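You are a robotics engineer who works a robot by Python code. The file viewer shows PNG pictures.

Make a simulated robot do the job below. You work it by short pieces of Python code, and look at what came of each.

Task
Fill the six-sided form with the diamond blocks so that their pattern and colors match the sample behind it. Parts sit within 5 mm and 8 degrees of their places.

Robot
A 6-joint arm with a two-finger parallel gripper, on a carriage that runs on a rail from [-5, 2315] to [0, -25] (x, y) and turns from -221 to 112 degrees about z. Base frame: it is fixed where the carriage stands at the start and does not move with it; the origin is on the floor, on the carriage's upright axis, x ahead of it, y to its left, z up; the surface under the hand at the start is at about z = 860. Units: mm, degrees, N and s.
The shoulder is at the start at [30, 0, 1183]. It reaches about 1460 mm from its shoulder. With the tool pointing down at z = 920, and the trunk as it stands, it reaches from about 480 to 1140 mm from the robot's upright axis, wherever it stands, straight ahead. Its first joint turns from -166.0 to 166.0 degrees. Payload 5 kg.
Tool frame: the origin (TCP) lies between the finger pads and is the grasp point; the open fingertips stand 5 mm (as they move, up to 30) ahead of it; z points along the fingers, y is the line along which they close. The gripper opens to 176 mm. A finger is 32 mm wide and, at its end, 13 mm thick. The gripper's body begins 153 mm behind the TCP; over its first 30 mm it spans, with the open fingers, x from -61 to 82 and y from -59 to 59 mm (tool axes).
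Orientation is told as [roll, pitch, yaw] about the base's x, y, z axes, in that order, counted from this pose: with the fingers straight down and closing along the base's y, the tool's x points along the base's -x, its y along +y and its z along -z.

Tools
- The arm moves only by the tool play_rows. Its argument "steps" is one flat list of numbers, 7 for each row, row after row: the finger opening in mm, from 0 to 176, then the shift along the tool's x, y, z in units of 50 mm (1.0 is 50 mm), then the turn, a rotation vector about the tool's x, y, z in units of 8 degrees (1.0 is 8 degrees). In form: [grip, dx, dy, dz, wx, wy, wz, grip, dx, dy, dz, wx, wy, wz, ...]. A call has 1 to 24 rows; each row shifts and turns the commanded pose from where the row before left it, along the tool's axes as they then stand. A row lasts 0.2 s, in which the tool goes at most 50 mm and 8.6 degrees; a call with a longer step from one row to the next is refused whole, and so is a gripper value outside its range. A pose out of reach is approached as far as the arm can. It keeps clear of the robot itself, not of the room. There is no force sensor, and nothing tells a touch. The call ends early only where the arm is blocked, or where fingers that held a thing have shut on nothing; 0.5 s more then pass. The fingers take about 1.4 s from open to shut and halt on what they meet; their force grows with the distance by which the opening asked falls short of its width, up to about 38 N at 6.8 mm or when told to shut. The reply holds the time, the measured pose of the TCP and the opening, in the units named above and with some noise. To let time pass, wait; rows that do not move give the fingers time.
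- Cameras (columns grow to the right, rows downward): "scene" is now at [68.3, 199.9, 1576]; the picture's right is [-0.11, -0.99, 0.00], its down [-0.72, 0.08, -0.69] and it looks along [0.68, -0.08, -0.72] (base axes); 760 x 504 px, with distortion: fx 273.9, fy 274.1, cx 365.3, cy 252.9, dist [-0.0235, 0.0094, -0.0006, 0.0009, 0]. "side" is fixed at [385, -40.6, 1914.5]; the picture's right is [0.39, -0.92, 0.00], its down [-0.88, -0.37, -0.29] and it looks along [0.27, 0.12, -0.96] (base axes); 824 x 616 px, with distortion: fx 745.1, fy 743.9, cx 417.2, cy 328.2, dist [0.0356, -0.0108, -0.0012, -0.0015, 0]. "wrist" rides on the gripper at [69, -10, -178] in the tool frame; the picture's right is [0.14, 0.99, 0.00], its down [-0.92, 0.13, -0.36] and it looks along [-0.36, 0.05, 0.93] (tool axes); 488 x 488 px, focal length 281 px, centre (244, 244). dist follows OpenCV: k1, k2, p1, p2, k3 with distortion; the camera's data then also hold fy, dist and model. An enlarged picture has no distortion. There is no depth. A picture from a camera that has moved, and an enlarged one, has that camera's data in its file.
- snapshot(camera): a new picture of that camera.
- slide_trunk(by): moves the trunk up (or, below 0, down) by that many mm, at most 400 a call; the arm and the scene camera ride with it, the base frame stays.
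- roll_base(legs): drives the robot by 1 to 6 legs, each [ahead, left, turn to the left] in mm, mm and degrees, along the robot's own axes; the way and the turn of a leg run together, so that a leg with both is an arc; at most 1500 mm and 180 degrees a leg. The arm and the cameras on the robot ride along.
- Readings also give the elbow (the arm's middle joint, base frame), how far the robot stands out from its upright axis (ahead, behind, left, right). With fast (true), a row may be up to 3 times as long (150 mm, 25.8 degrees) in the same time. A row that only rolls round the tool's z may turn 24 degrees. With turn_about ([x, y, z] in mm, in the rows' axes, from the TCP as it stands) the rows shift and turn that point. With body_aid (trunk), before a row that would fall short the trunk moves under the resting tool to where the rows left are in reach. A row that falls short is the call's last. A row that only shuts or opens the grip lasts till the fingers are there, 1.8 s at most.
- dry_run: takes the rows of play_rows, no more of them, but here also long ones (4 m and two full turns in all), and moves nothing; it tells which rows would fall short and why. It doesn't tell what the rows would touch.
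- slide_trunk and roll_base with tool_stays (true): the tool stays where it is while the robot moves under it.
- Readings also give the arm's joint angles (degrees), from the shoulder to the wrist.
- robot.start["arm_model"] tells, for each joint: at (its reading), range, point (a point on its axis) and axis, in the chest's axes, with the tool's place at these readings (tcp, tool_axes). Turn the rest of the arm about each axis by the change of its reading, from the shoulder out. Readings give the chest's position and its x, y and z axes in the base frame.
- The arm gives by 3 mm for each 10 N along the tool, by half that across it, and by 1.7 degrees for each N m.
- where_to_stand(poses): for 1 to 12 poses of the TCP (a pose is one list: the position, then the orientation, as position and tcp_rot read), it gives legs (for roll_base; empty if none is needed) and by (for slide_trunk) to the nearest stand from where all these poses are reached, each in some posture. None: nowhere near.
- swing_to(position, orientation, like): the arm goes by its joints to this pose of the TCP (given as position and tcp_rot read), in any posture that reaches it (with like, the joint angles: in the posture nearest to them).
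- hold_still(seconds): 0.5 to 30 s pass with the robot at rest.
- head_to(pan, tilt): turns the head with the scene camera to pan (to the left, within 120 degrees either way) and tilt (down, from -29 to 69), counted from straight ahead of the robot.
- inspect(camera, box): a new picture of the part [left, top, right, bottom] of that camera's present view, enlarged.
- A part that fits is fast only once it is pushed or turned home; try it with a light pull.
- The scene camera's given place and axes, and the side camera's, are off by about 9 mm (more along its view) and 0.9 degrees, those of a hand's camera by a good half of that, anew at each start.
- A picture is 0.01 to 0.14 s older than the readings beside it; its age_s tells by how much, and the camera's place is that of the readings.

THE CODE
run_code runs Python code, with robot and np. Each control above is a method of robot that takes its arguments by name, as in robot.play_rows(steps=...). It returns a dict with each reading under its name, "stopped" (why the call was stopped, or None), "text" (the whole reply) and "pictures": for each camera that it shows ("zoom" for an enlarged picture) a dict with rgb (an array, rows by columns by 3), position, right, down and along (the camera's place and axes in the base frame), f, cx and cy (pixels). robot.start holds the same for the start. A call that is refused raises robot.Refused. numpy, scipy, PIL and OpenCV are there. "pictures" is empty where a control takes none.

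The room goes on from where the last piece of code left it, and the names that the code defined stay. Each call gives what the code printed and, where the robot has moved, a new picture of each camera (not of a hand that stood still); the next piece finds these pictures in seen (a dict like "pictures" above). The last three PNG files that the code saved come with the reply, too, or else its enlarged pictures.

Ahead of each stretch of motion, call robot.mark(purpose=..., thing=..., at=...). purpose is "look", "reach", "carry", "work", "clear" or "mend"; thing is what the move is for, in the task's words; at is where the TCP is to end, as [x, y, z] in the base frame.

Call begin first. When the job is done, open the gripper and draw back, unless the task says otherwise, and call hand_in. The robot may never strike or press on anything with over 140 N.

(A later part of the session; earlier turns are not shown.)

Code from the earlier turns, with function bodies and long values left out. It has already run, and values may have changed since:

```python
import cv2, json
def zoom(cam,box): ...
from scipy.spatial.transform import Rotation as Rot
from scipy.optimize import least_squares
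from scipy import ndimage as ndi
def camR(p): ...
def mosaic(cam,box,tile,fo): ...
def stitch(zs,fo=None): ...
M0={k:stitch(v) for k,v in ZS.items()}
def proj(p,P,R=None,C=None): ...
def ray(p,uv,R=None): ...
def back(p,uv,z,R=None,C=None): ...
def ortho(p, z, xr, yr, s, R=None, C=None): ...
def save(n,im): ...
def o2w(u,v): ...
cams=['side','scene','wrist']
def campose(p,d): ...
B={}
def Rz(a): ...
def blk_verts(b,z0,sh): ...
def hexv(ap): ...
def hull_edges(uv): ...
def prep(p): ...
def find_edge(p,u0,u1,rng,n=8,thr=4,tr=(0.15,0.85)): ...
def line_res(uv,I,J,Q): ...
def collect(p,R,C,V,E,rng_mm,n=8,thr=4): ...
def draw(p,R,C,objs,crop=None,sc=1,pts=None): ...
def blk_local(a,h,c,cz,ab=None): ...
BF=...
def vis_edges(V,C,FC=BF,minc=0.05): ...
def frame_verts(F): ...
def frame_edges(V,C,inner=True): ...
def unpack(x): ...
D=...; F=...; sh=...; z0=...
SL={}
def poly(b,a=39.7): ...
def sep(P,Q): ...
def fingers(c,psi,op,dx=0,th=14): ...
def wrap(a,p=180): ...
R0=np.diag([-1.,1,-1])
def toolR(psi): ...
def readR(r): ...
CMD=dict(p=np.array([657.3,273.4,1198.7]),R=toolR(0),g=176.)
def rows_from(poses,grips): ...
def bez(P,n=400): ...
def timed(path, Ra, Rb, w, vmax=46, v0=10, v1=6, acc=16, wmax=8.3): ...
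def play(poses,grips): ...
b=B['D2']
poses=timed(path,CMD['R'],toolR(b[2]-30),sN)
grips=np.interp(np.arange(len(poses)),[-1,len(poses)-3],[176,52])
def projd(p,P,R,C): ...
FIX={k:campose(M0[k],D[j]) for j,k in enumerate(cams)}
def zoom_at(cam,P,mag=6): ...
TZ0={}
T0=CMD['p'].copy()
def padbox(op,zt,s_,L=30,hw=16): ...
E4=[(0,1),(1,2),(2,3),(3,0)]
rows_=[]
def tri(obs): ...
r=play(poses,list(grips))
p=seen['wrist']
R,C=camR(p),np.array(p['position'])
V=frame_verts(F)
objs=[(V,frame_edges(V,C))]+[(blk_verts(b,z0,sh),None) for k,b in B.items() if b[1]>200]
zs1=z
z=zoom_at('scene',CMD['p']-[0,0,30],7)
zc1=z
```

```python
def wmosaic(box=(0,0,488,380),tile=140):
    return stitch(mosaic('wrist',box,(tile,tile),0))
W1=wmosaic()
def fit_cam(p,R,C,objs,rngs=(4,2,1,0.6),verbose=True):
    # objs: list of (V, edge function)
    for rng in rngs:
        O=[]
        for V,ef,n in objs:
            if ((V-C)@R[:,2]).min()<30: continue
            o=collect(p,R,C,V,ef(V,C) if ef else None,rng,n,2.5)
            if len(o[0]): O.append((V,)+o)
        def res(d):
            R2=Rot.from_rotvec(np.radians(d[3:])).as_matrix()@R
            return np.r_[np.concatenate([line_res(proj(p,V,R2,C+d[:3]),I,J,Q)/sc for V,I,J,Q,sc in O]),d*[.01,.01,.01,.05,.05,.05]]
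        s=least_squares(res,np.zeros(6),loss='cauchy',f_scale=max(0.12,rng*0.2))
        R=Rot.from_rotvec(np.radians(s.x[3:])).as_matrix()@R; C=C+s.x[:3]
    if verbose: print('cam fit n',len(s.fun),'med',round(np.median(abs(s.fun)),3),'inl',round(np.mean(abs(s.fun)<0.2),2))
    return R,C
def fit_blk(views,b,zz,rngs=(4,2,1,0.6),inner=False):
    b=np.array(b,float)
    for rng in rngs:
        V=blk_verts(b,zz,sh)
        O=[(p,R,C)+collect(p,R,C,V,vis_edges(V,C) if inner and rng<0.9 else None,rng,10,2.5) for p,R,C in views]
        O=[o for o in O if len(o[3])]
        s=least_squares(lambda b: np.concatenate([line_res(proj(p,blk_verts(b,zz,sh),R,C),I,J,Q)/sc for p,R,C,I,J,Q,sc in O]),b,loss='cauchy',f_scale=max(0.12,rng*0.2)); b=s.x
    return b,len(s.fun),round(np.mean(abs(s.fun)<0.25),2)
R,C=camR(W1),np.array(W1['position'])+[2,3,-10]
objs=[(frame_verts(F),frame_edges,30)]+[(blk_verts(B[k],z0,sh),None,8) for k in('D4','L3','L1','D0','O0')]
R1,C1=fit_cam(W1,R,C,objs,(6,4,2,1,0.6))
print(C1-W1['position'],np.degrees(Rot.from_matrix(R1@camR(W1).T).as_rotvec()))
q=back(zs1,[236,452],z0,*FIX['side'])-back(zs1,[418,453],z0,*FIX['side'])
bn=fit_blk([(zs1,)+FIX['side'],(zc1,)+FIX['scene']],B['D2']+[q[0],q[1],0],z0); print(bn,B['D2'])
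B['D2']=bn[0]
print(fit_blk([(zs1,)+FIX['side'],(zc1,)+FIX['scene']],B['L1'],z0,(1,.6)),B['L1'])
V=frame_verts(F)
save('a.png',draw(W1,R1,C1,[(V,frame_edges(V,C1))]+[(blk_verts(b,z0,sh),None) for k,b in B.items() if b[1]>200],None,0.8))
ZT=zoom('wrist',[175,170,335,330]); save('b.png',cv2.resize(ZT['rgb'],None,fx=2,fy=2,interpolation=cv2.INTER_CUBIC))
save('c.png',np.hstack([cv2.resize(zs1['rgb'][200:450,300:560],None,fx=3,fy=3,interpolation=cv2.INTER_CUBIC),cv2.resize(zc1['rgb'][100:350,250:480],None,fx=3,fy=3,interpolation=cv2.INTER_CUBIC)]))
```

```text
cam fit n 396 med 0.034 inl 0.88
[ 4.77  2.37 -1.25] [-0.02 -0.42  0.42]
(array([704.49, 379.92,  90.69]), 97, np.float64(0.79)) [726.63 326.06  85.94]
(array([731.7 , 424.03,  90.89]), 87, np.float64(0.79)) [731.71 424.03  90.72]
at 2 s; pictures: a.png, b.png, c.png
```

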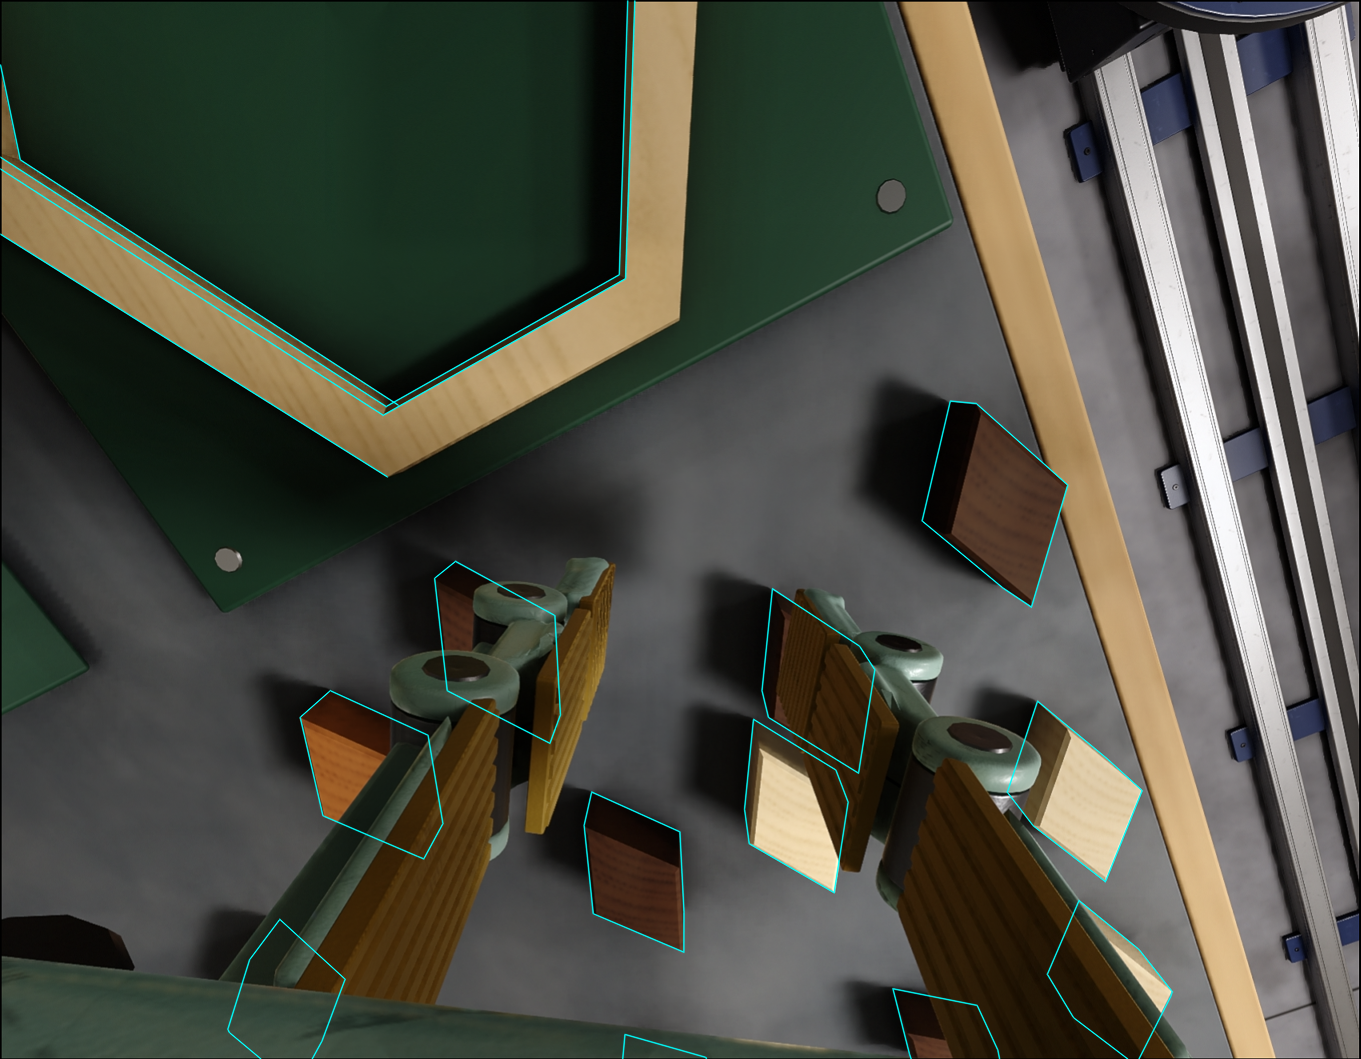

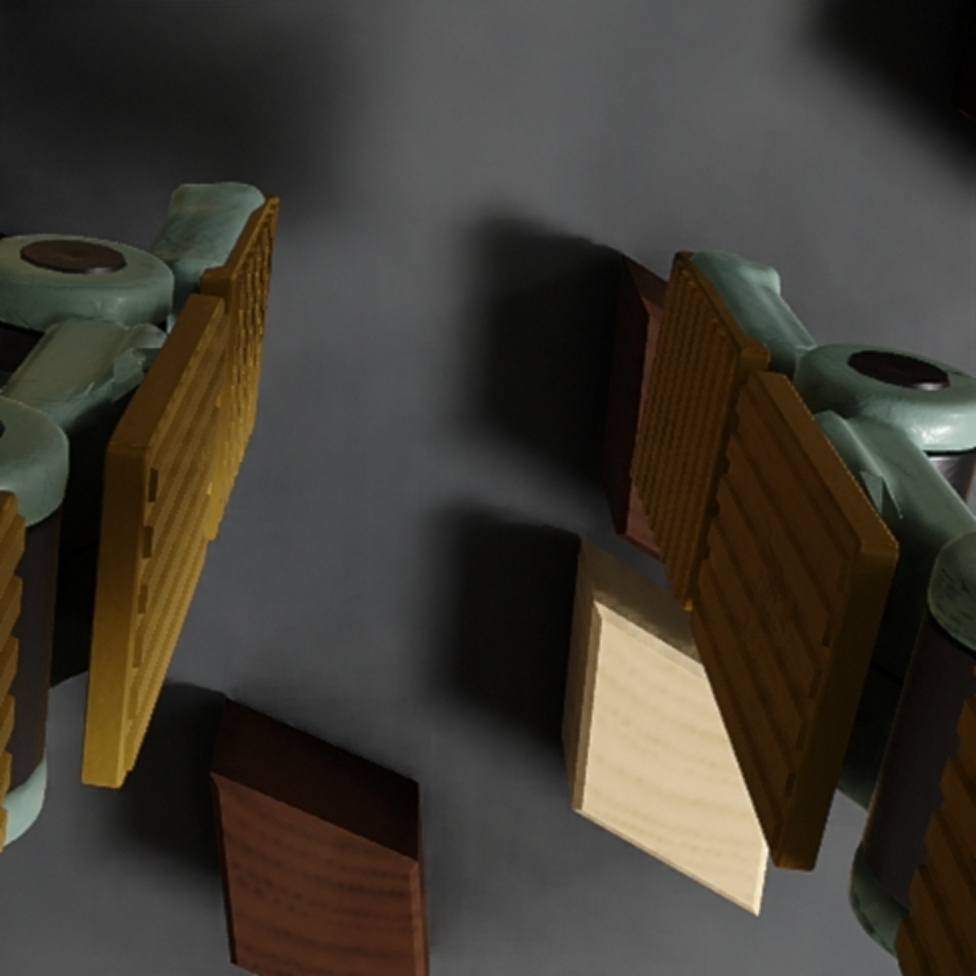

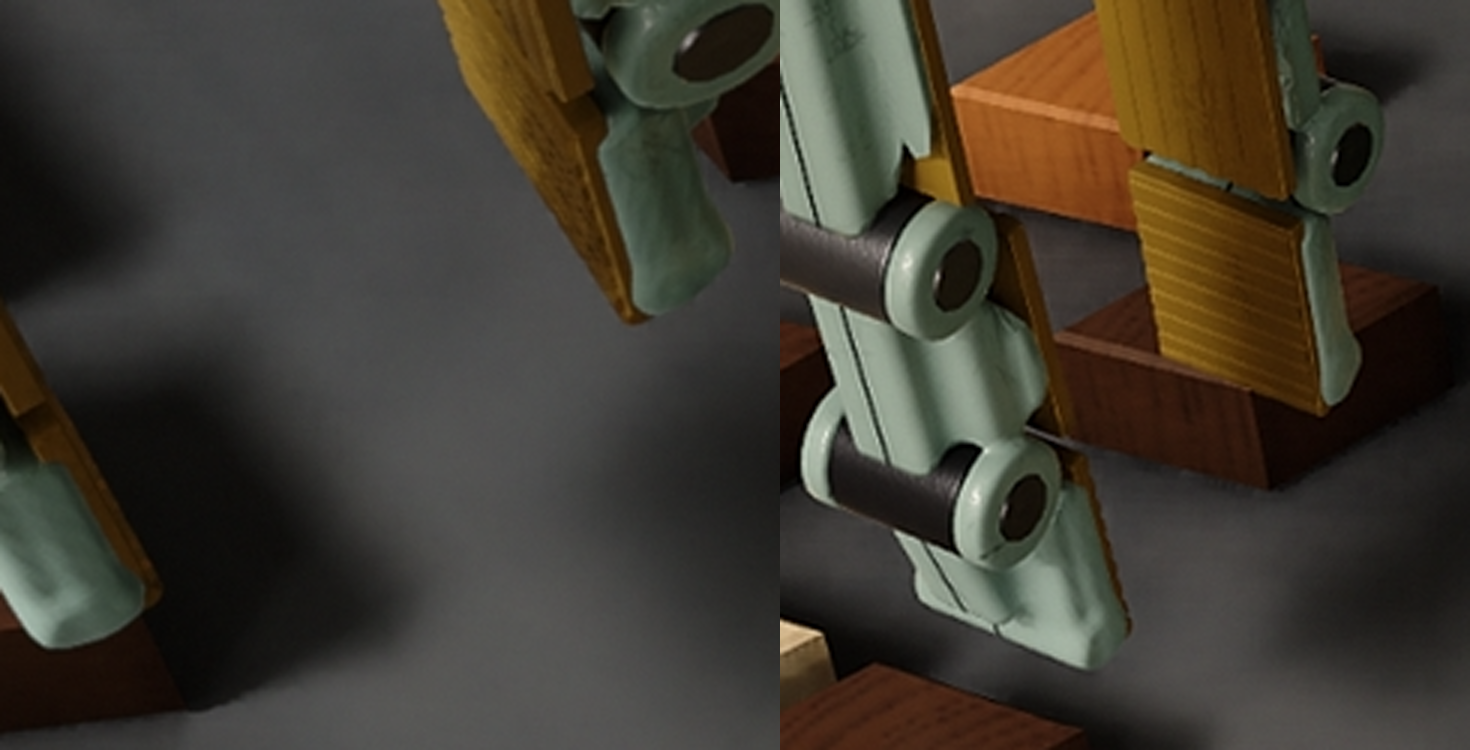

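```python
def h2(u,v): return (np.array([u,v])+0.5)/2-0.5
def h3(u,v,o): return (np.array([u,v])+0.5)/3-0.5+o
pts={'-near':(h2(277,198),h3(626,322,[300,200]),h3(540,415,[250,100])),
'+near':(h2(676,253),h3(162,598,[300,200]),h3(352,630,[250,100])),
'-far':(h2(256,425),None,h3(382,353,[250,100])),
'-nearTop':(h2(226,272),h3(570,125,[300,200]),h3(512,228,[250,100])),
'+nearTop':(h2(745,345),h3(50,418,[300,200]),h3(308,455,[250,100]))}
TP={}
for k,(a_,b_,c_) in pts.items():
    ob=[(ZT,a_,R1,C1)]+([(zs1,b_)+FIX['side']] if b_ is not None else [])+[(zc1,c_)+FIX['scene']]
    X,e=tri(ob); TP[k]=X; print(k,X,CMD['R'].T@(X-CMD['p']),e)
R0w,C0w=FIX['wrist']
for (R_,C_,p_,Rt) in((R0w,C0w,T0,toolR(0)),(R1,C1,CMD['p'],CMD['R'])):
    print(Rt.T@(C_-p_),Rot.from_matrix(Rt.T@R_).as_euler('zyx',degrees=True))
print('nominal',readR(r).T@(np.array(W1['position'])-r['position']),Rot.from_matrix(readR(r).T@camR(W1)).as_euler('zyx',degrees=True))
print('nominal',readR(robot.start).T@(np.array(M0['wrist']['position'])-robot.start['position']),Rot.from_matrix(readR(robot.start).T@camR(M0['wrist'])).as_euler('zyx',degrees=True))
print(seen['scene']['position'],seen['scene']['along']*100,M0['scene']['along']*100)
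for k in('D2','D4','D1','L1'):
    b=B[k]; print(k,b,{o:round(min(min(sep(f,poly(q)) for f in fingers(b,b[2]+o,52)) for m,q in B.items() if m!=k),1) for o in(-30,30)})
print(sep(poly(B['D2']),poly(B['L1'])))
```

```text
-near [741.56 303.32 904.54] [ 10.48 -25.11  40.46] [np.float64(0.11), np.float64(0.1), np.float64(0.16)]
+near [697.86 332.93 903.25] [10.42 27.67 41.75] [np.float64(0.21), np.float64(0.21), np.float64(0.08)]
-far [758.44 329.48 905.46] [-20.65 -24.45  39.54] [np.float64(0.18), np.float64(0.18)]
-nearTop [742.61 301.99 946.49] [ 10.99 -26.73  -1.49] [np.float64(0.79), np.float64(0.8), np.float64(0.27)]
+nearTop [696.08 333.5  946.13] [10.95 29.47 -1.13] [np.float64(0.52), np.float64(1.22), np.float64(0.71)]
[  67.17   -9.87 -178.74] [ 81.12 -21.34  -2.97]
[  62.66  -12.11 -177.95] [ 81.41 -21.11  -2.71]
nominal [  67.54  -10.12 -179.1 ] [ 81.62 -20.9   -3.  ]
nominal [  69.1    -8.19 -177.71] [ 81.54 -21.06  -3.03]
[  68.2  199.7 1576.1] [ 68.5   -7.82 -72.43] [ 68.49  -7.83 -72.44]
D2 [704.49 379.92  90.69] {-30: np.float64(6.0), 30: np.float64(-11.3)}
D4 [628.38 347.17  86.87] {-30: np.float64(33.0), 30: np.float64(24.9)}
D1 [800.36 321.17  93.71] {-30: np.float64(17.8), 30: np.float64(11.1)}
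L1 [731.71 424.03  90.72] {-30: np.float64(6.0), 30: np.float64(-11.3)}
11.532136536415464
at 2 s; pictures: none, as the robot has not moved
```

```python
OFF=np.array([1.7,4.8,-41.0])      # fingertip centre in the table model = command + OFF
ZTAB=z0-1.5; ZTOP=z0+26.5; ZFL=F[8]; ZP=ZFL+1.5
sh=np.array([39.72,26.7,1.48,1.7])
CG=np.array([67.8,-13.4,-219.0]); RG=Rot.from_matrix([toolR(0).T@R0w,CMD['R'].T@R1]).mean().as_matrix()
def arc(path):
    s=np.r_[0,np.cumsum(np.linalg.norm(np.diff(path,axis=0),axis=1))]; return s/s[-1]
b=B['D2']; tgt=np.array([b[0],b[1],ZTOP+9])-OFF; p0=CMD['p']
path=bez([p0,[tgt[0],tgt[1],p0[2]],tgt])
robot.mark(purpose='reach',thing='dark diamond block',at=[float(v) for v in tgt-[0,0,19]])
r=play(timed(path,CMD['R'],toolR(b[2]-30),arc(path)),48)
```

```text
t 3.6 rows 4 stop None cmd [702.79 375.12 923.94] read-cmd [0.61 0.98 0.86] [-0.06 -0.31  0.01] grip 48.6
at 4 s; pictures: scene, wrist, side
```

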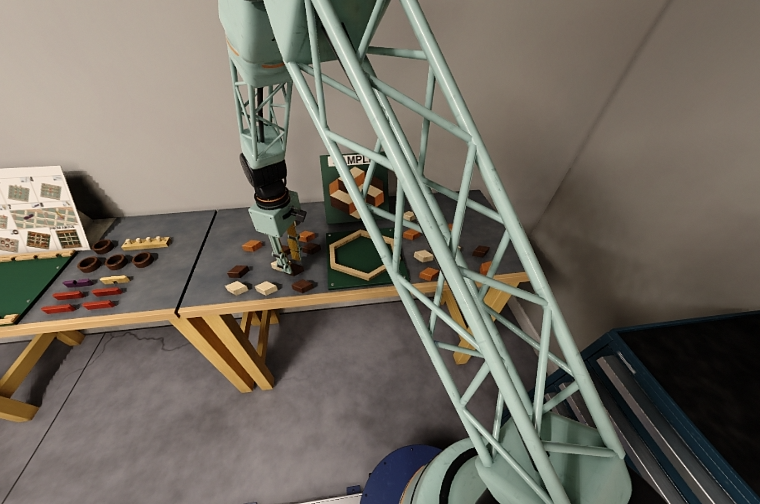

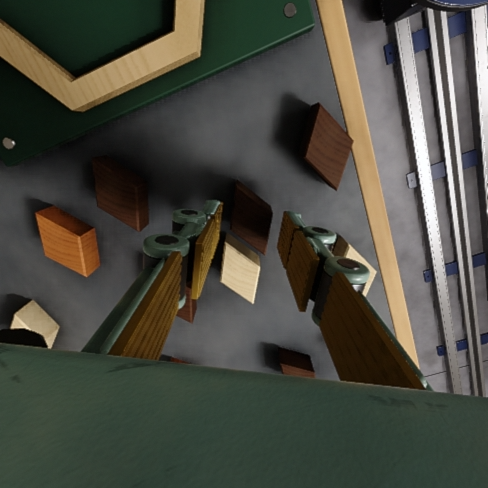

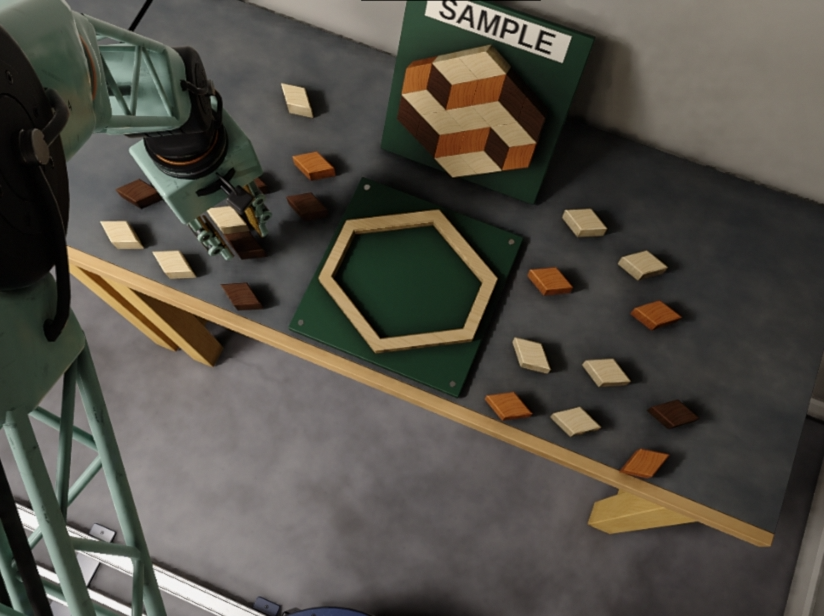

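```python
from scipy.spatial import ConvexHull
PL={}   # placed blocks: slot -> pose
def planes(V): return np.unique(np.round(ConvexHull(V).equations,5),axis=0)
def frame_occ():
    V=frame_verts(F); return [planes(V[[o+m for o in(0,6,12,18,24) for m in(i,(i+1)%6)]]) for i in range(6)]
FOCC=frame_occ()
def hidden(P,C,occ,eps=0.02):
    h=np.zeros(len(P),bool); Dv=C-P
    for E in occ:
        a=P@E[:,:3].T+E[:,3]+eps; d=Dv@E[:,:3].T
        with np.errstate(divide='ignore',invalid='ignore'): t=-a/d
        tin=np.where(d<0,t,-np.inf).max(1); tout=np.where(d>0,t,np.inf).min(1)
        h|=(np.maximum(tin,0)<np.minimum(tout,1))
    return h
FMASK=np.zeros((488,488),np.uint8)
def set_mask(op):
    d=int(round((48.6-op)*0.7)); FMASK[:]=0
    cv2.fillPoly(FMASK,[np.array([(225+d,196),(200+d,196),(168+d,207),(136+d//2,238),(136+d//2,268),(76,350),(160,360),(185+d//2,305),(203+d,302),(223+d,240)]),
      ],1)
    cv2.fillPoly(FMASK,[np.array([(282-d,206),(304-d,208),(340-d,230),(375-d//2,262),(378,292),(436,392),(332,384),(305-d//2,318),(292-d,310),(274-d,250)])],1)
    cv2.fillPoly(FMASK,[np.array([(0,322),(50,325),(56,343),(250,362),(488,392),(488,488),(0,488)])],1)
def masked(p,uv):
    q=np.round((uv+0.5-[p['cx'],p['cy']])*280.8/p['f']+244-0.5).astype(int)
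    out=(q<0).any(1)|(q>487).any(1); q=q.clip(0,487)
    return out|(FMASK[q[:,1],q[:,0]]>0)
def samples(p,R,C,V,E,occ,step=3.0,wrist=True):
    I=[];J=[];T=[]
    for i,j in E:
        L=np.linalg.norm(V[i]-V[j])
        if L<8: continue
        for t in np.linspace(2.5/L,1-2.5/L,max(2,int(L/step))): I.append(i);J.append(j);T.append(t)
    I,J,T=np.array(I),np.array(J),np.array(T)
    P=V[I]+(V[J]-V[I])*T[:,None]; ok=((P-C)@R[:,2]>40)
    uv=proj(p,P,R,C); H,W=p['rgb'].shape[:2]
    ok&=(uv>6).all(1)&(uv[:,0]<W-7)&(uv[:,1]<H-7)&~hidden(P,C,occ)
    if wrist: ok&=~masked(p,uv)
    return I[ok],J[ok],T[ok]
def geo(p,R,C,V,I,J,T):
    Dv=V[J]-V[I]; P=V[I]+Dv*T[:,None]; uv=proj(p,P,R,C); t=proj(p,P+Dv*0.01,R,C)-uv; t/=np.linalg.norm(t,axis=1,keepdims=True)
    return uv,t,np.c_[-t[:,1],t[:,0]],p['f']/((P-C)@R[:,2])
def prep2(p):
    if 'g2' not in p: p['g2']=cv2.GaussianBlur(p['rgb'].astype(np.float32),(0,0),0.6)
    return p['g2']
def profiles(p,uv,t,n,sc,rng,ds=0.05):
    g=prep2(p); ss=np.arange(-rng-0.5,rng+0.5+1e-6,ds); pr=0
    for k in np.linspace(-1.2,1.2,9):
        q=(uv[:,None]+(ss[None,:,None]*n[:,None]+k*t[:,None])*sc[:,None,None]).astype(np.float32)
        pr=pr+cv2.remap(g,q[...,0],q[...,1],cv2.INTER_LINEAR,borderMode=cv2.BORDER_REPLICATE)/9
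    sg=0.6/np.median(sc)/ds
    gr=ndi.gaussian_filter1d(pr,sg,axis=1,order=1)/ds/sc[:,None,None]
    m=np.sqrt((gr**2).mean(2)+(gr[...,0]-gr[...,2])**2+(gr[...,0]-gr[...,1])**2)
    return ss,m/np.sqrt((pr.mean((1,2))[:,None]+10)/100)
def search(p,R,C,V,S,rng,thr=1.5):
    I,J,T=S
    if len(I)==0: return I,J,T,np.zeros((0,2))
    uv,t,n,sc=geo(p,R,C,V,I,J,T); ss,m=profiles(p,uv,t,n,sc,rng)
    pk=np.zeros_like(m,bool); pk[:,1:-1]=(m[:,1:-1]>=m[:,:-2])&(m[:,1:-1]>m[:,2:]); pk&=(abs(ss)<=rng)&(m>thr)
    mm=np.where(pk,np.sqrt(m)*np.exp(-0.5*(ss/(rng*0.7))**2),0); i=mm.argmax(1).clip(1,len(ss)-2); a=np.arange(len(i)); ok=mm.max(1)>0
    de=0.5*(m[a,i-1]-m[a,i+1])/(m[a,i-1]-2*m[a,i]+m[a,i+1]-1e-9)
    Q=uv+n*((ss[i]+de.clip(-1,1)*0.05)*sc)[:,None]
    return I[ok],J[ok],T[ok],Q[ok]
def eres(p,R,C,V,I,J,T,Q):
    uv,t,n,sc=geo(p,R,C,V,I,J,T); return ((Q-uv)*n).sum(1)/sc
def world_objs(ex=()):
    o={k:blk_verts(b,z0,sh) for k,b in B.items() if k not in ex}
    o.update({k:blk_verts(b,ZP,sh) for k,b in PL.items() if k not in ex}); return o
def sil_edges(V,C):
    cnt={}
    for f in BF:
        n=np.cross(V[f[1]]-V[f[0]],V[f[2]]-V[f[1]])
        if n@(C-V[f[0]])>0:
            for i in range(len(f)):
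                e=tuple(sorted((f[i],f[(i+1)%len(f)]))); cnt[e]=cnt.get(e,0)+1
    return [e for e,c in cnt.items() if c==1]
def cam_pred(): return CMD['R']@RG, CMD['p']+OFF+CMD['R']@CG
def track(p,R,C,ex=(),extra=[],rngs=(3,1.5,0.7,0.4),use_placed=False):
    W=world_objs(); W={k:V for k,V in W.items() if np.linalg.norm(V.mean(0)-C)<430}
    occ=FOCC+[planes(V) for V in list(W.values())+extra]; FV=frame_verts(F)
    for rng in rngs:
        O=[(FV,)+search(p,R,C,FV,samples(p,R,C,FV,frame_edges(FV,C),occ),rng)]
        for k,V in W.items():
            if k in ex or (k in PL and not use_placed): continue
            O.append((V,)+search(p,R,C,V,samples(p,R,C,V,sil_edges(V,C) if rng>1 else vis_edges(V,C,minc=0.15),occ,5),rng))
        O=[o for o in O if len(o[1])]
        def res(d):
            R2=Rot.from_rotvec(np.radians(d[3:])).as_matrix()@R
            return np.r_[np.concatenate([eres(p,R2,C+d[:3],*o) for o in O]),d*[.02,.02,.02,.2,.2,.2]]
        s=least_squares(res,np.zeros(6),loss='cauchy',f_scale=max(0.1,rng*0.25))
        R=Rot.from_rotvec(np.radians(s.x[3:])).as_matrix()@R; C=C+s.x[:3]
    return R,C,(len(s.fun),round(float(np.median(abs(s.fun))),3),round(float(np.mean(abs(s.fun)<0.2)),2))
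def fit_obj(p,R,C,vf,x,occ,rngs=(2,1,0.5,0.35),prior=None,wrist=True):
    x=np.array(x,float); x00=x.copy(); prior=np.full(len(x),1e-3) if prior is None else np.array(prior)
    for rng in rngs:
        V=vf(x); S=samples(p,R,C,V,sil_edges(V,C) if rng>0.9 else vis_edges(V,C,minc=0.12),occ,1.5,wrist); o=search(p,R,C,V,S,rng)
        if len(o[0])<8: return x,(0,0,0)
        s=least_squares(lambda x:np.r_[eres(p,R,C,vf(x),*o),(x-x00)*prior],x,loss='cauchy',f_scale=max(0.1,rng*0.25)); x=s.x
    return x,(len(S[0]),round(float(np.median(abs(s.fun))),3),round(float(np.sum(abs(s.fun[:-len(x)])<0.2)/len(S[0])),2))
def yawof(Rt): return np.degrees(np.arctan2(-Rt[1,0],-Rt[0,0]))
HIST=[]
def hand(R,C):
    Rt=R@RG.T; G=C-Rt@CG
    e=G-CMD['p']; er=np.degrees(Rot.from_matrix(Rt@CMD['R'].T).as_rotvec())
    HIST.append((dict(CMD),R,C)); print('tips',G,'tips-cmd',e,'rot err',er)
    return G,Rt
def overlay(p,R,C,name,extra=[],crop=None,sc=0.8,wrist=True):
    W=world_objs(); Vs=[V for V in W.values() if ((V-C)@R[:,2]).min()>60]+extra; occ=FOCC+[planes(V) for V in Vs]; FV=frame_verts(F); pts=[]
    for V,E in [(FV,frame_edges(FV,C))]+[(V,vis_edges(V,C)) for V in Vs]:
        S=samples(p,R,C,V,E,occ,3,wrist)
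        if len(S[0]): pts+=list(geo(p,R,C,V,*S)[0])
    q=dict(p); q['rgb']=(255*(p['rgb']/255.)**0.7).astype(np.uint8)
    im=draw(q,R,C,[],crop,sc); o=np.zeros(2) if crop is None else np.maximum(0,np.array([int(crop[0]),int(crop[1])]))
    for u in pts: cv2.circle(im,tuple(int(v) for v in np.round(((u-o+0.5)*sc-0.5)*16)),14,(0,255,255),-1,cv2.LINE_AA,4)
    if name: save(name,im)
    return im
set_mask(48.6)
Wm=wmosaic(); R,C,q=track(Wm,*cam_pred(),ex=('D2',)); print(q); G,Rt=hand(R,C)
print(fit_obj(Wm,R,C,lambda x:blk_verts(x,z0,sh),B['D2'],[]),B['D2'])
overlay(Wm,R,C,'a.png');
```

```text
(563, 0.046, 0.94)
tips [705.2  379.93 882.52] tips-cmd [  2.41   4.81 -41.42] rot err [ 0.02 -0.22  0.22]
(array([704.29, 380.55,  90.94]), (258, 0.034, 1.0)) [704.49 379.92  90.69]
at 4 s; pictures: a.png
```

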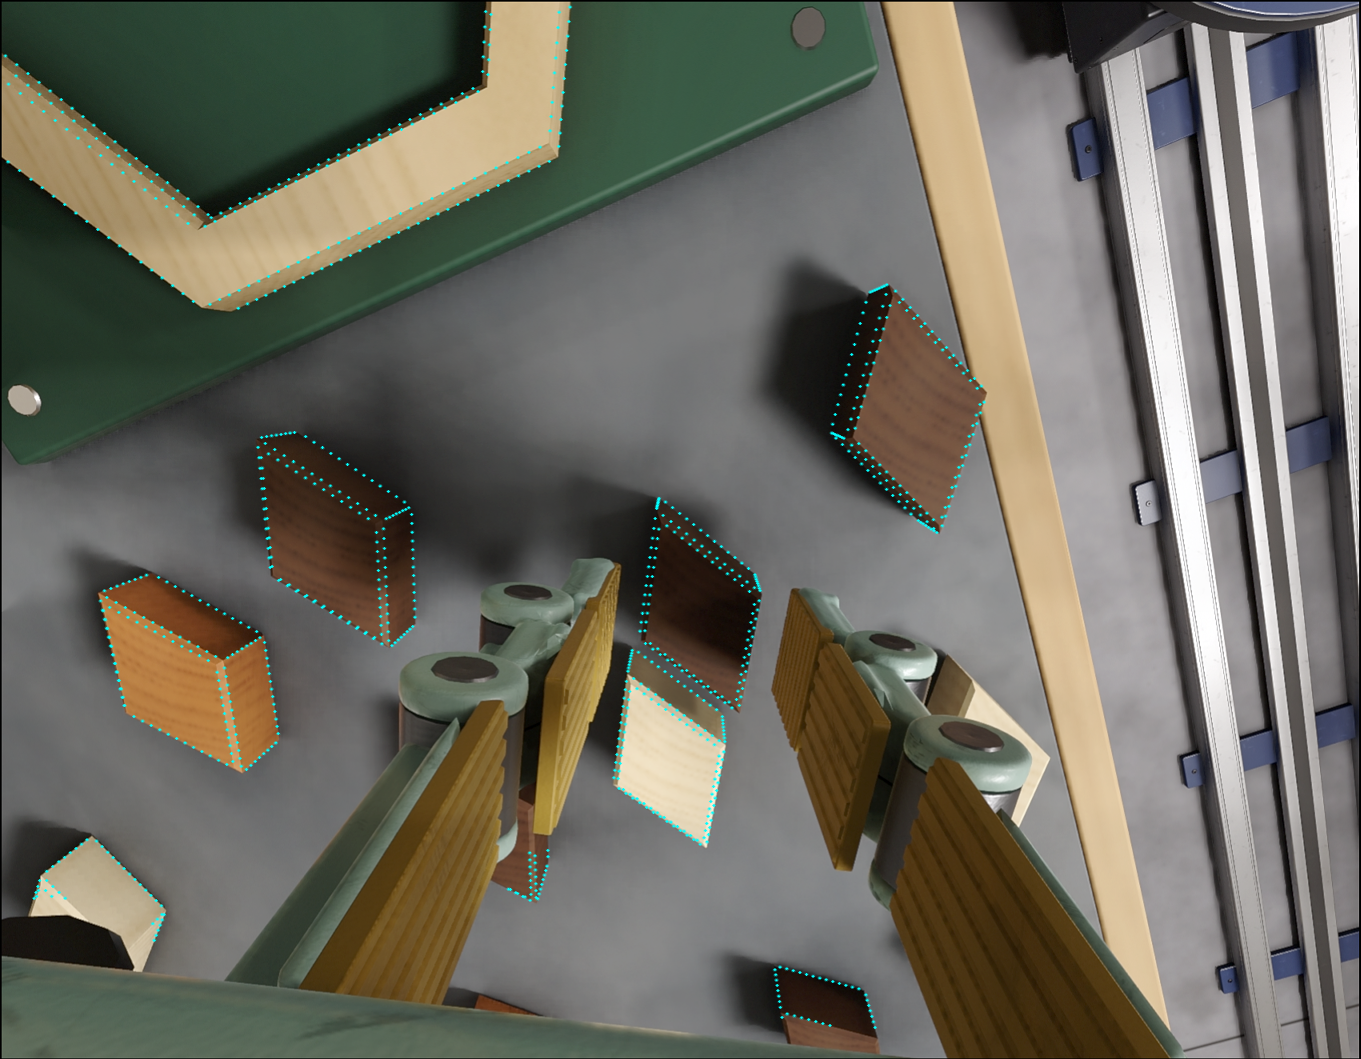

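```python
B['D2']=np.array([704.29,380.55,90.94]); b=B['D2']
tgt=CMD['p']+np.array([b[0],b[1],ZTOP-10])-G; Rn=Rz(wrap(b[2]-30-yawof(Rt)))@CMD['R']; p0=CMD['p']
path=bez([p0,[tgt[0],tgt[1],p0[2]-3],tgt]); poses=timed(path,CMD['R'],Rn,np.minimum(1,arc(path)*2))
r=play(poses+[poses[-1]],[48]*len(poses)+[30])
set_mask(34)
Wm=wmosaic(); R,C,q=track(Wm,*cam_pred(),ex=('D2',)); print(q); G,Rt=hand(R,C)
def held_verts(x,G,Rt):
    # x: top centre offset in level hand axes, tilt x,y, yaw of long diagonal relative to the hand
    Hn=Rt@R0; L=blk_local(*sh)-[0,0,26.5]
    Rb=Rot.from_rotvec(np.radians([x[3],x[4],0])).as_matrix()@Rz(x[5])
    return (L@Rb.T+x[:3])@Hn.T+G
ZB=zoom('wrist',[195,170,305,280])
xh,q=fit_obj(ZB,R,C,lambda x:held_verts(x,G,Rt),[0,0,10,0,0,30],[],prior=[.01,.01,.05,.05,.05,.01]); print(xh,q,held_verts(xh,G,Rt)[8:].mean(0))
overlay(ZB,R,C,'a.png',[held_verts(xh,G,Rt)],None,2)
z=zoom_at('scene',G,9); save('b.png',z['rgb']); z=zoom_at('side',G,6); save('c.png',z['rgb'])
```

```text
t 5.1 rows 3 stop None cmd [701.88 375.74 905.35] read-cmd [0.72 0.76 0.65] [-0.09  0.05 -0.02] grip 34.4
(485, 0.041, 0.94)
tips [704.79 381.48 862.95] tips-cmd [  2.91   5.73 -42.4 ] rot err [0.01 0.03 0.14]
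[-0.49  0.31 10.69 -0.24  0.23 30.44] (143, 0.019, 0.99) [704.29 381.2  873.84]
at 5 s; pictures: scene, wrist, side, a.png, b.png, c.png
```

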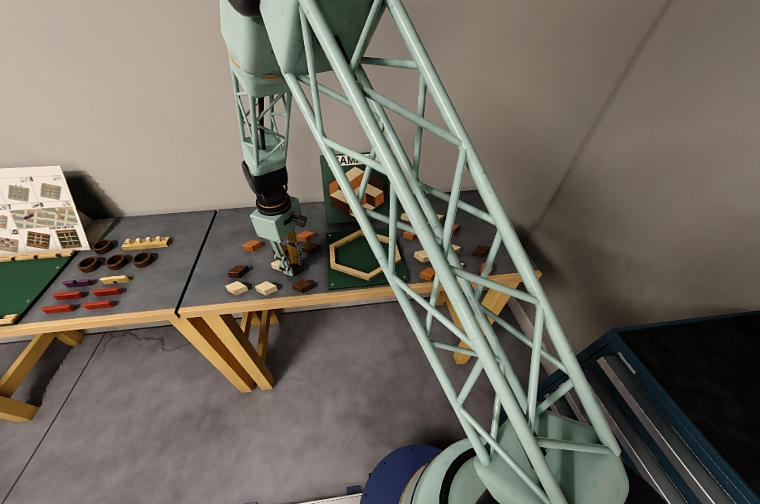

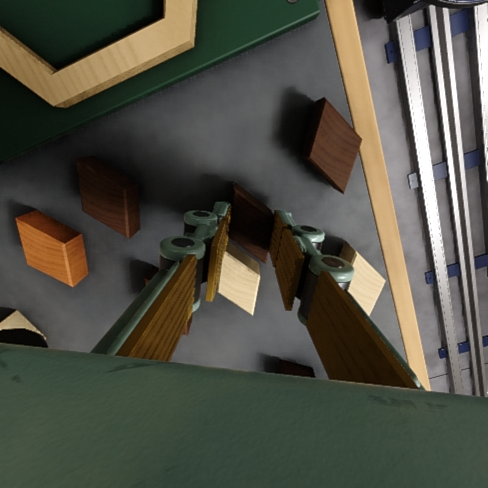

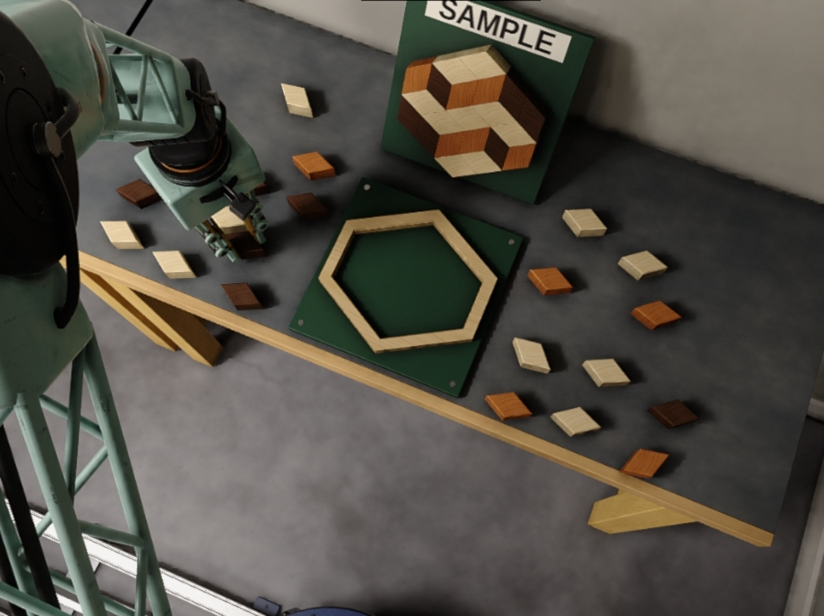

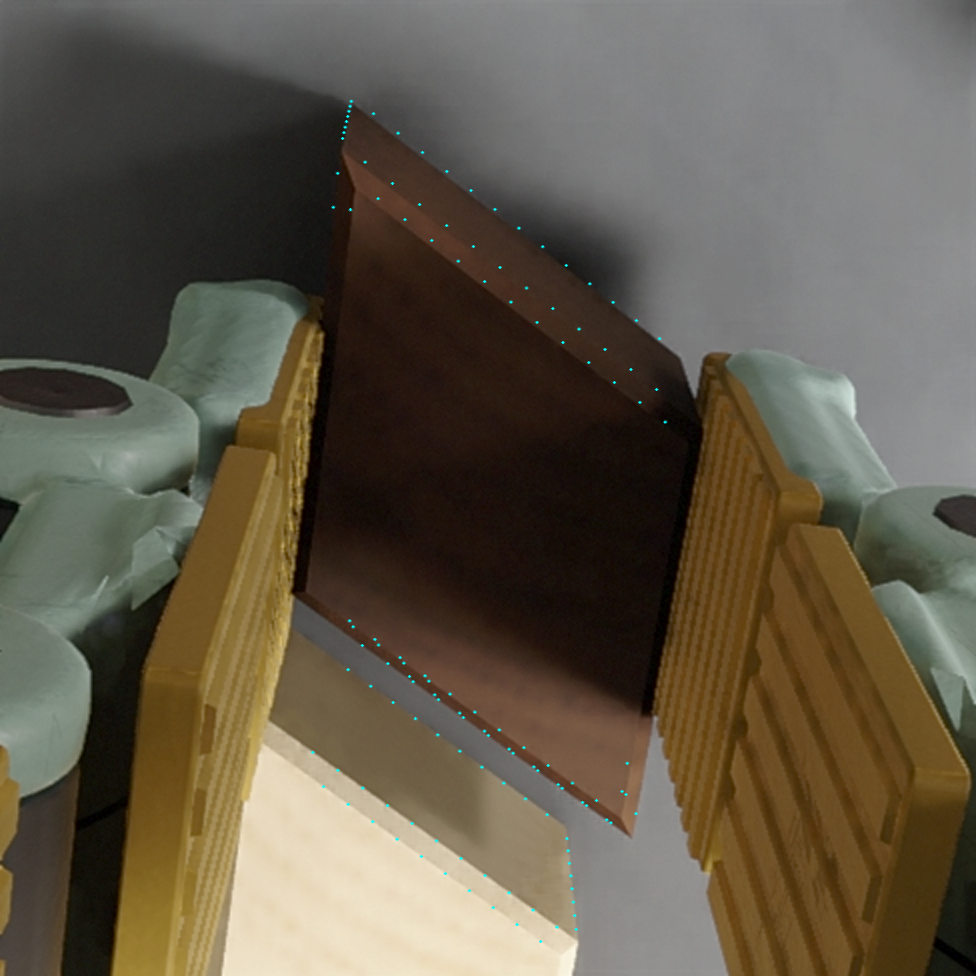

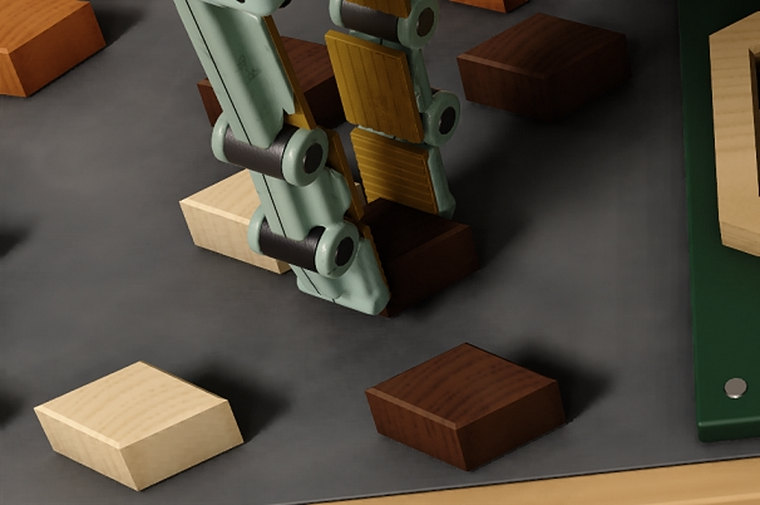

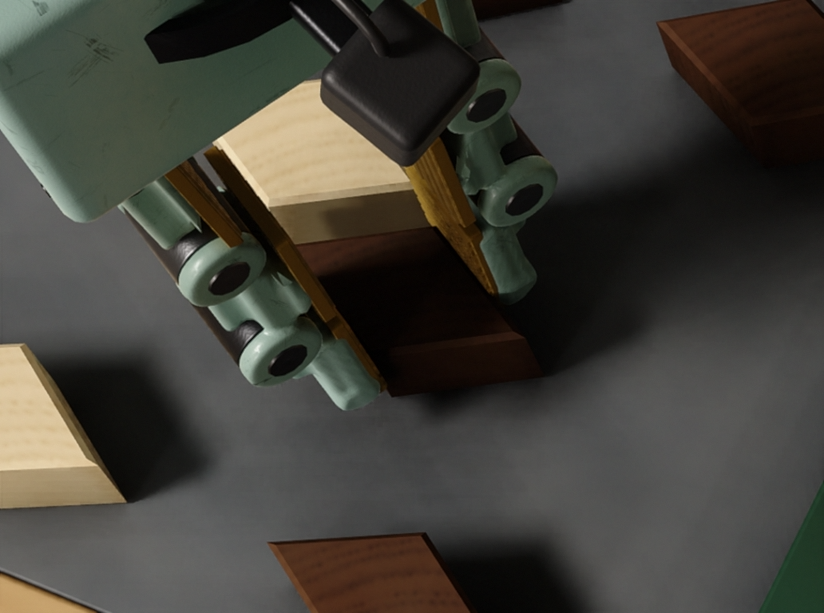

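```python
print(tri([(ZB,h2(324,298),R,C),(z,[499,299])+FIX['side']])[0]-G, tri([(ZB,h2(703,355),R,C),(z,[386,390])+FIX['side']])[0]-G)
OFF=np.array([2.5,5.3,-42.0])
def slot_pose(k,a=40.44):
    s=SL[k]; return np.r_[Rz(F[2])[:2,:2]@(s[:2]*a/40.4)+F[:2],s[2]+F[2]]
FV=frame_verts(F); FPOLY=[FV[[i,6+i,6+(i+1)%6,(i+1)%6],:2] for i in range(6)]
def obstacles(ex=()):
    return [(poly(b),ZTOP) for k,b in B.items() if k not in ex]+[(poly(b),ZFL+28) for k,b in PL.items() if k not in ex]+[(P,F[7]) for P in FPOLY]
def clearance(poses,xh=None,op=48,ex=()):
    ob=obstacles(ex); out=[]
    for p,Rt in poses:
        G=p+OFF; psi=yawof(Rt); parts=[(f,G[2]) for f in fingers(G,psi,op)]
        if xh is not None: parts.append((poly(np.r_[G[:2]+Rz(psi)[:2,:2]@xh[:2],psi+xh[5]]),G[2]+xh[2]-28))
        out.append(min([99]+[max(sep(P,Q),zb-zt) for P,zb in parts for Q,zt in ob if np.linalg.norm(Q.mean(0)-G[:2])<130]))
    return np.array(out)
def sstep(x): x=np.clip(x,0,1); return x*x*(3-2*x)
def hop(tgt,Rn,zc,z_turn0,z_turn1,**kw):
    p0=CMD['p']
    path=bez([p0,[p0[0],p0[1],p0[2]+0.7*(zc-p0[2])],[p0[0],p0[1],zc],[tgt[0],tgt[1],zc],[tgt[0],tgt[1],tgt[2]+0.6*(zc-tgt[2])],tgt])
    s=arc(path); i0=np.argmax(path[:,2]>=z_turn0); i1=len(s)-1-np.argmax(path[::-1,2]>=z_turn1)
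    w=np.clip((s-s[i0])/(s[i1]-s[i0]),0,1)
    return timed(path,CMD['R'],Rn,w,**kw)
def dense(poses,n=3):
    out=[]; p,Rr=CMD['p'],CMD['R']
    for q,Q in poses:
        rv=Rot.from_matrix(Q@Rr.T).as_rotvec()
        out+=[(p+(q-p)*t,Rot.from_rotvec(rv*t).as_matrix()@Rr) for t in np.arange(1,n+1)/n]; p,Rr=q,Q
    return out
def carry(name,slot,psi,xh,zbot,goal=None,go=True):
    goal=slot_pose(slot) if goal is None else goal
    psi=psi+wrap(goal[2]-xh[5]-psi)
    tgt=np.r_[goal[:2]-Rz(psi)[:2,:2]@xh[:2],zbot+28-xh[2]]-OFF
    zc=max(tgt[2],ZFL+28+28-xh[2]-OFF[2]-(0 if PL else 10))+32
    poses=hop(tgt,toolR(psi-YOFF),zc,CMD['p'][2]+28,tgt[2]+3,v1=3)
    cl=clearance(dense(poses),xh,36,ex=(name,)); print('clear',cl.round(0))
    if not go: return
    assert cl.min()>2
    robot.mark(purpose='carry',thing=WORD[name[0]]+' diamond block',at=[float(v) for v in tgt-[0,0,zbot-ZFL]])
    del B[name]
    return play(poses,CMD['g'])
WORD={'L':'light','O':'orange','D':'dark'}; YOFF=0.1
r=carry('D2','d3',0,xh,F[7]+4)
def look_held(xh,box=(0,30,488,380),show=True):
    global Wm,ZB
    set_mask(34)
    Wm=wmosaic(box); R,C=cam_pred(); hv=held_verts(xh,CMD['p']+OFF,CMD['R'])
    R,C,q=track(Wm,R,C,extra=[hv]); print('track',q); G,Rt=hand(R,C)
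    ZB=zoom('wrist',[195,170,305,280]); set_mask(38)
    xh,q=fit_obj(ZB,R,C,lambda x:held_verts(x,G,Rt),xh,FOCC+[planes(blk_verts(b,ZP,sh)) for b in PL.values()],rngs=(0.9,0.6,0.35),prior=[.01,.01,.05,.05,.05,.01]); set_mask(34)
    V=held_verts(xh,G,Rt); d=V[0]-V[2]+V[4]-V[6]; n=V[8:].mean(0)-V[:4].mean(0); n/=np.linalg.norm(n)
    cur=np.r_[V[:4].mean(0)-1.5*n,np.degrees(np.arctan2(d[1],d[0]))]
    print('held',xh,q,'bottom',cur,'lean',np.degrees(n[:2]))
    if show: save('a.png',np.hstack([cv2.resize(overlay(Wm,R,C,None,[V],None,0.6),(1020,732)),overlay(ZB,R,C,None,[V],None,1.5)]))
    return xh,cur,G,Rt,R,C
xh,cur,G,Rt,R,C=look_held(xh); print(slot_pose('d3'))
```

```text
[  6.31 -24.3   11.54] [-22.45  -3.49  -3.9 ]
clear [ 5.  6.  6. 13. 14. 15. 17. 19. 21. 23. 25. 27. 30. 27. 28. 28. 28. 28. 28. 28. 27. 26. 24. 23. 19. 16. 12.  9.  7.  4.]
t 7.5 rows 10 stop None cmd [715.4  211.36 935.6 ] read-cmd [-1.6  -0.86  0.1 ] [-0.2   0.3  -0.02] grip 34.0
track (790, 0.034, 0.99)
tips [716.59 214.29 893.2 ] tips-cmd [  1.19   2.93 -42.4 ] rot err [-0.04  0.23  0.06]
held [-0.56  0.31 11.   -0.27  0.42 30.39] (184, 0.022, 0.94) bottom [715.75 214.46 876.2   30.27] lean [0.65 0.31]
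[717.41 216.97  30.36]
at 7 s; pictures: scene, wrist, side, a.png
```

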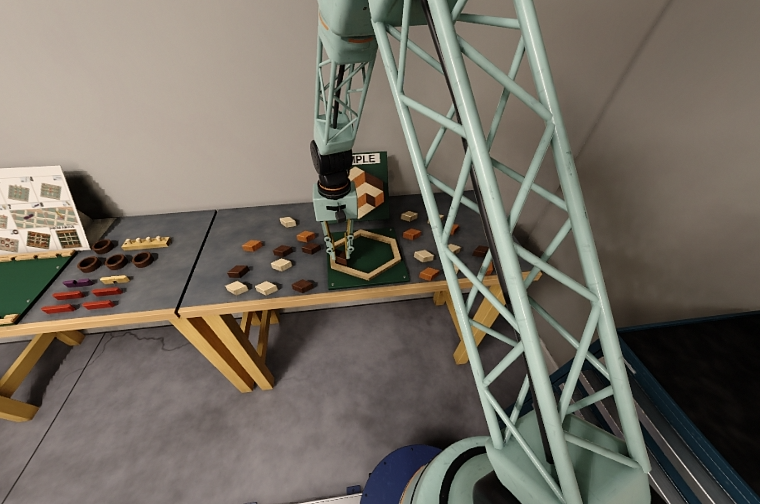

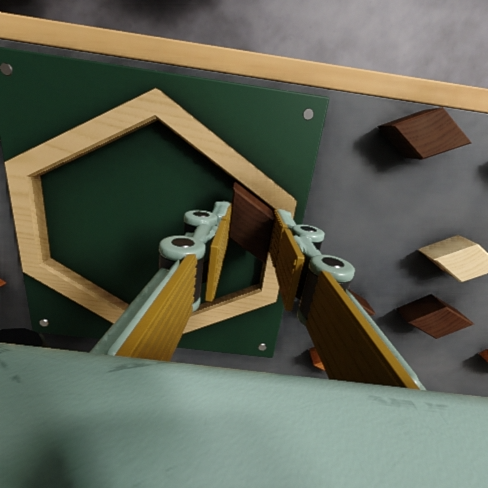

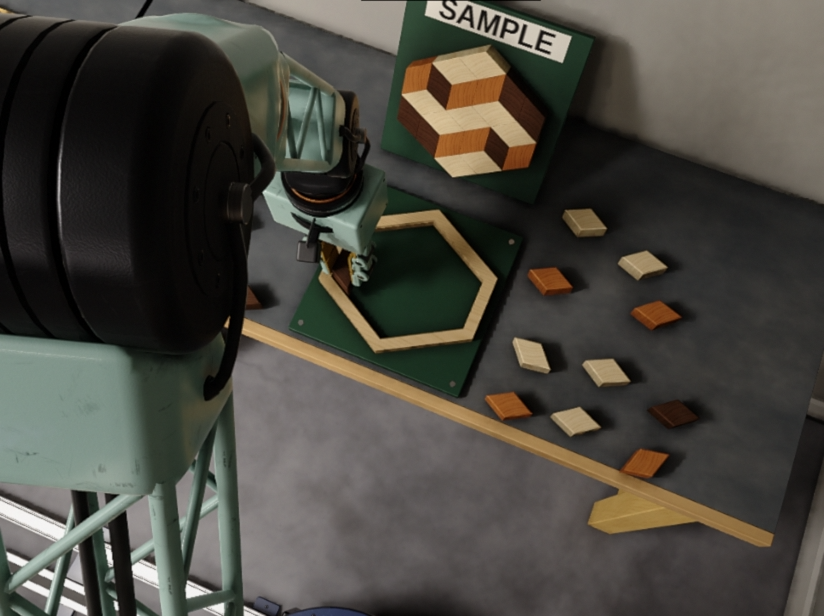

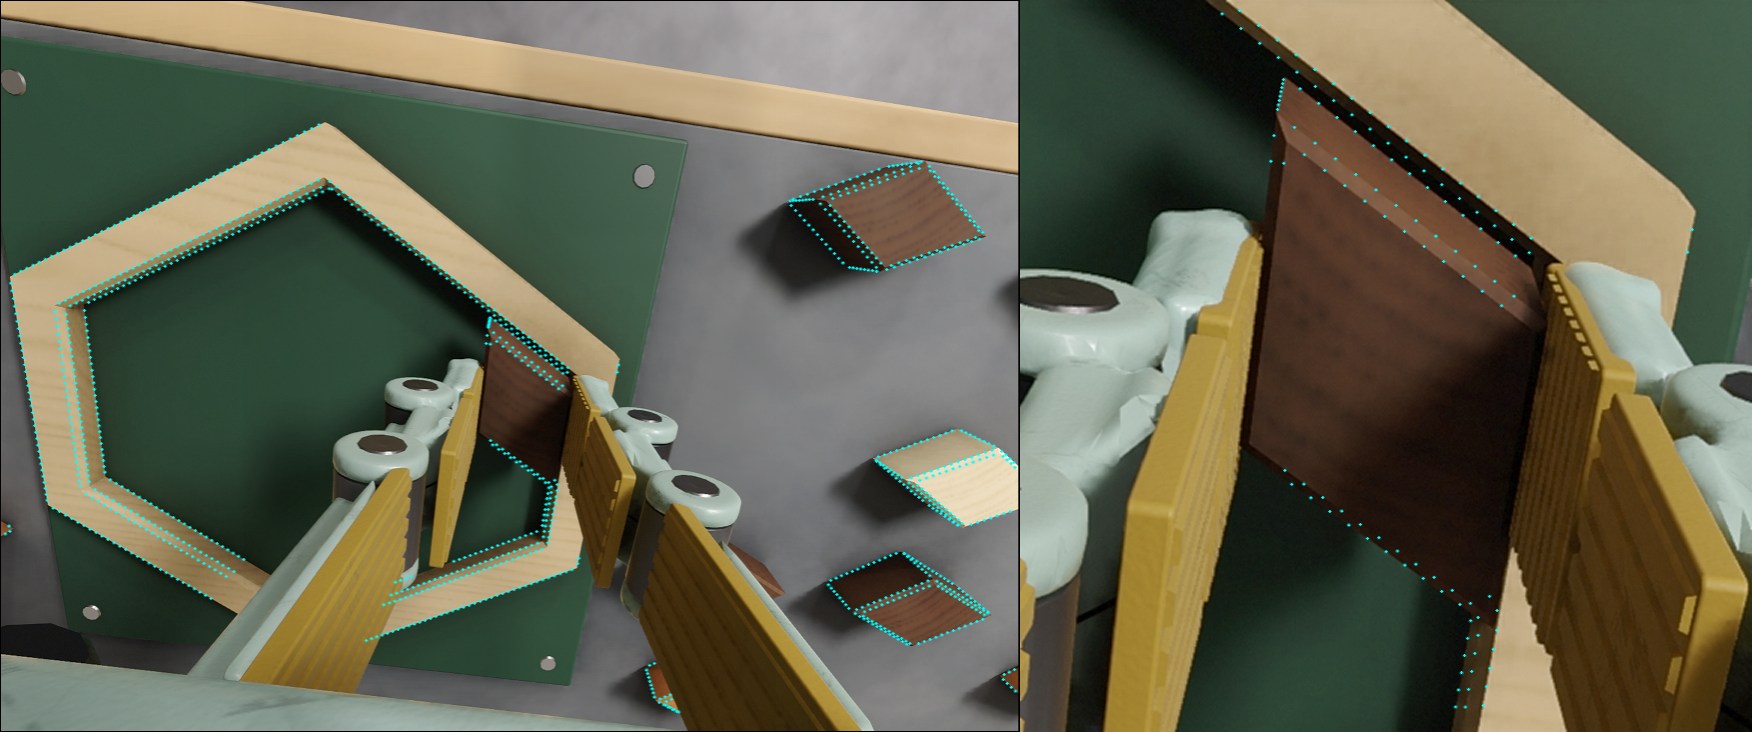

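```python
def lower(goal,cur,zbot,gain=1.0,grip=None,v1=3,vmax=10):
    d=np.r_[(goal[:2]-cur[:2])*gain,zbot-cur[2]]; p0=CMD['p']; tgt=p0+d; Rn=Rz(wrap(goal[2]-cur[3]))@CMD['R']
    print('shift',d,wrap(goal[2]-cur[3]))
    zz=np.linspace(0,d[2],300); w=1-(1-np.clip(-zz/min(3.5,-d[2]),0,1))**2
    path=p0+np.c_[w[:,None]*d[:2],zz]
    poses=timed(path,CMD['R'],Rn,w,vmax=vmax,v0=2.5,v1=v1,acc=4)
    if grip is None: return play(poses,CMD['g'])
    return play(poses+[poses[-1]],[CMD['g']]*len(poses)+[grip])
goal=slot_pose('d3')
r=lower(goal,cur,ZFL+0.7,gain=np.array([1,0.85]))
xh,cur,G,Rt,R,C=look_held(xh); print(goal)
z=zoom_at('scene',G,9); save('b.png',draw(z,*FIX['scene'],[(padbox(35.5,0,s_,42,15.5)@Rt.T+G,E4) for s_ in(1,-1)],[230,100,530,400],3))
```

```text
shift [  1.66   2.14 -17.34] 0.09269644396698595
t 8.6 rows 4 stop None cmd [717.05 213.5  918.25] read-cmd [ 0.05 -0.6   0.55] [-0.1   0.1  -0.12] grip 34.0
track (752, 0.034, 0.98)
tips [718.3  217.18 876.58] tips-cmd [  1.25   3.68 -41.67] rot err [-0.08  0.1   0.03]
held [-0.55  0.3  10.95 -0.33  0.37 30.35] (150, 0.028, 0.97) bottom [717.55 217.3  859.54  30.29] lean [0.47 0.4 ]
[717.41 216.97  30.36]
at 9 s; pictures: scene, wrist, side, a.png, b.png
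```

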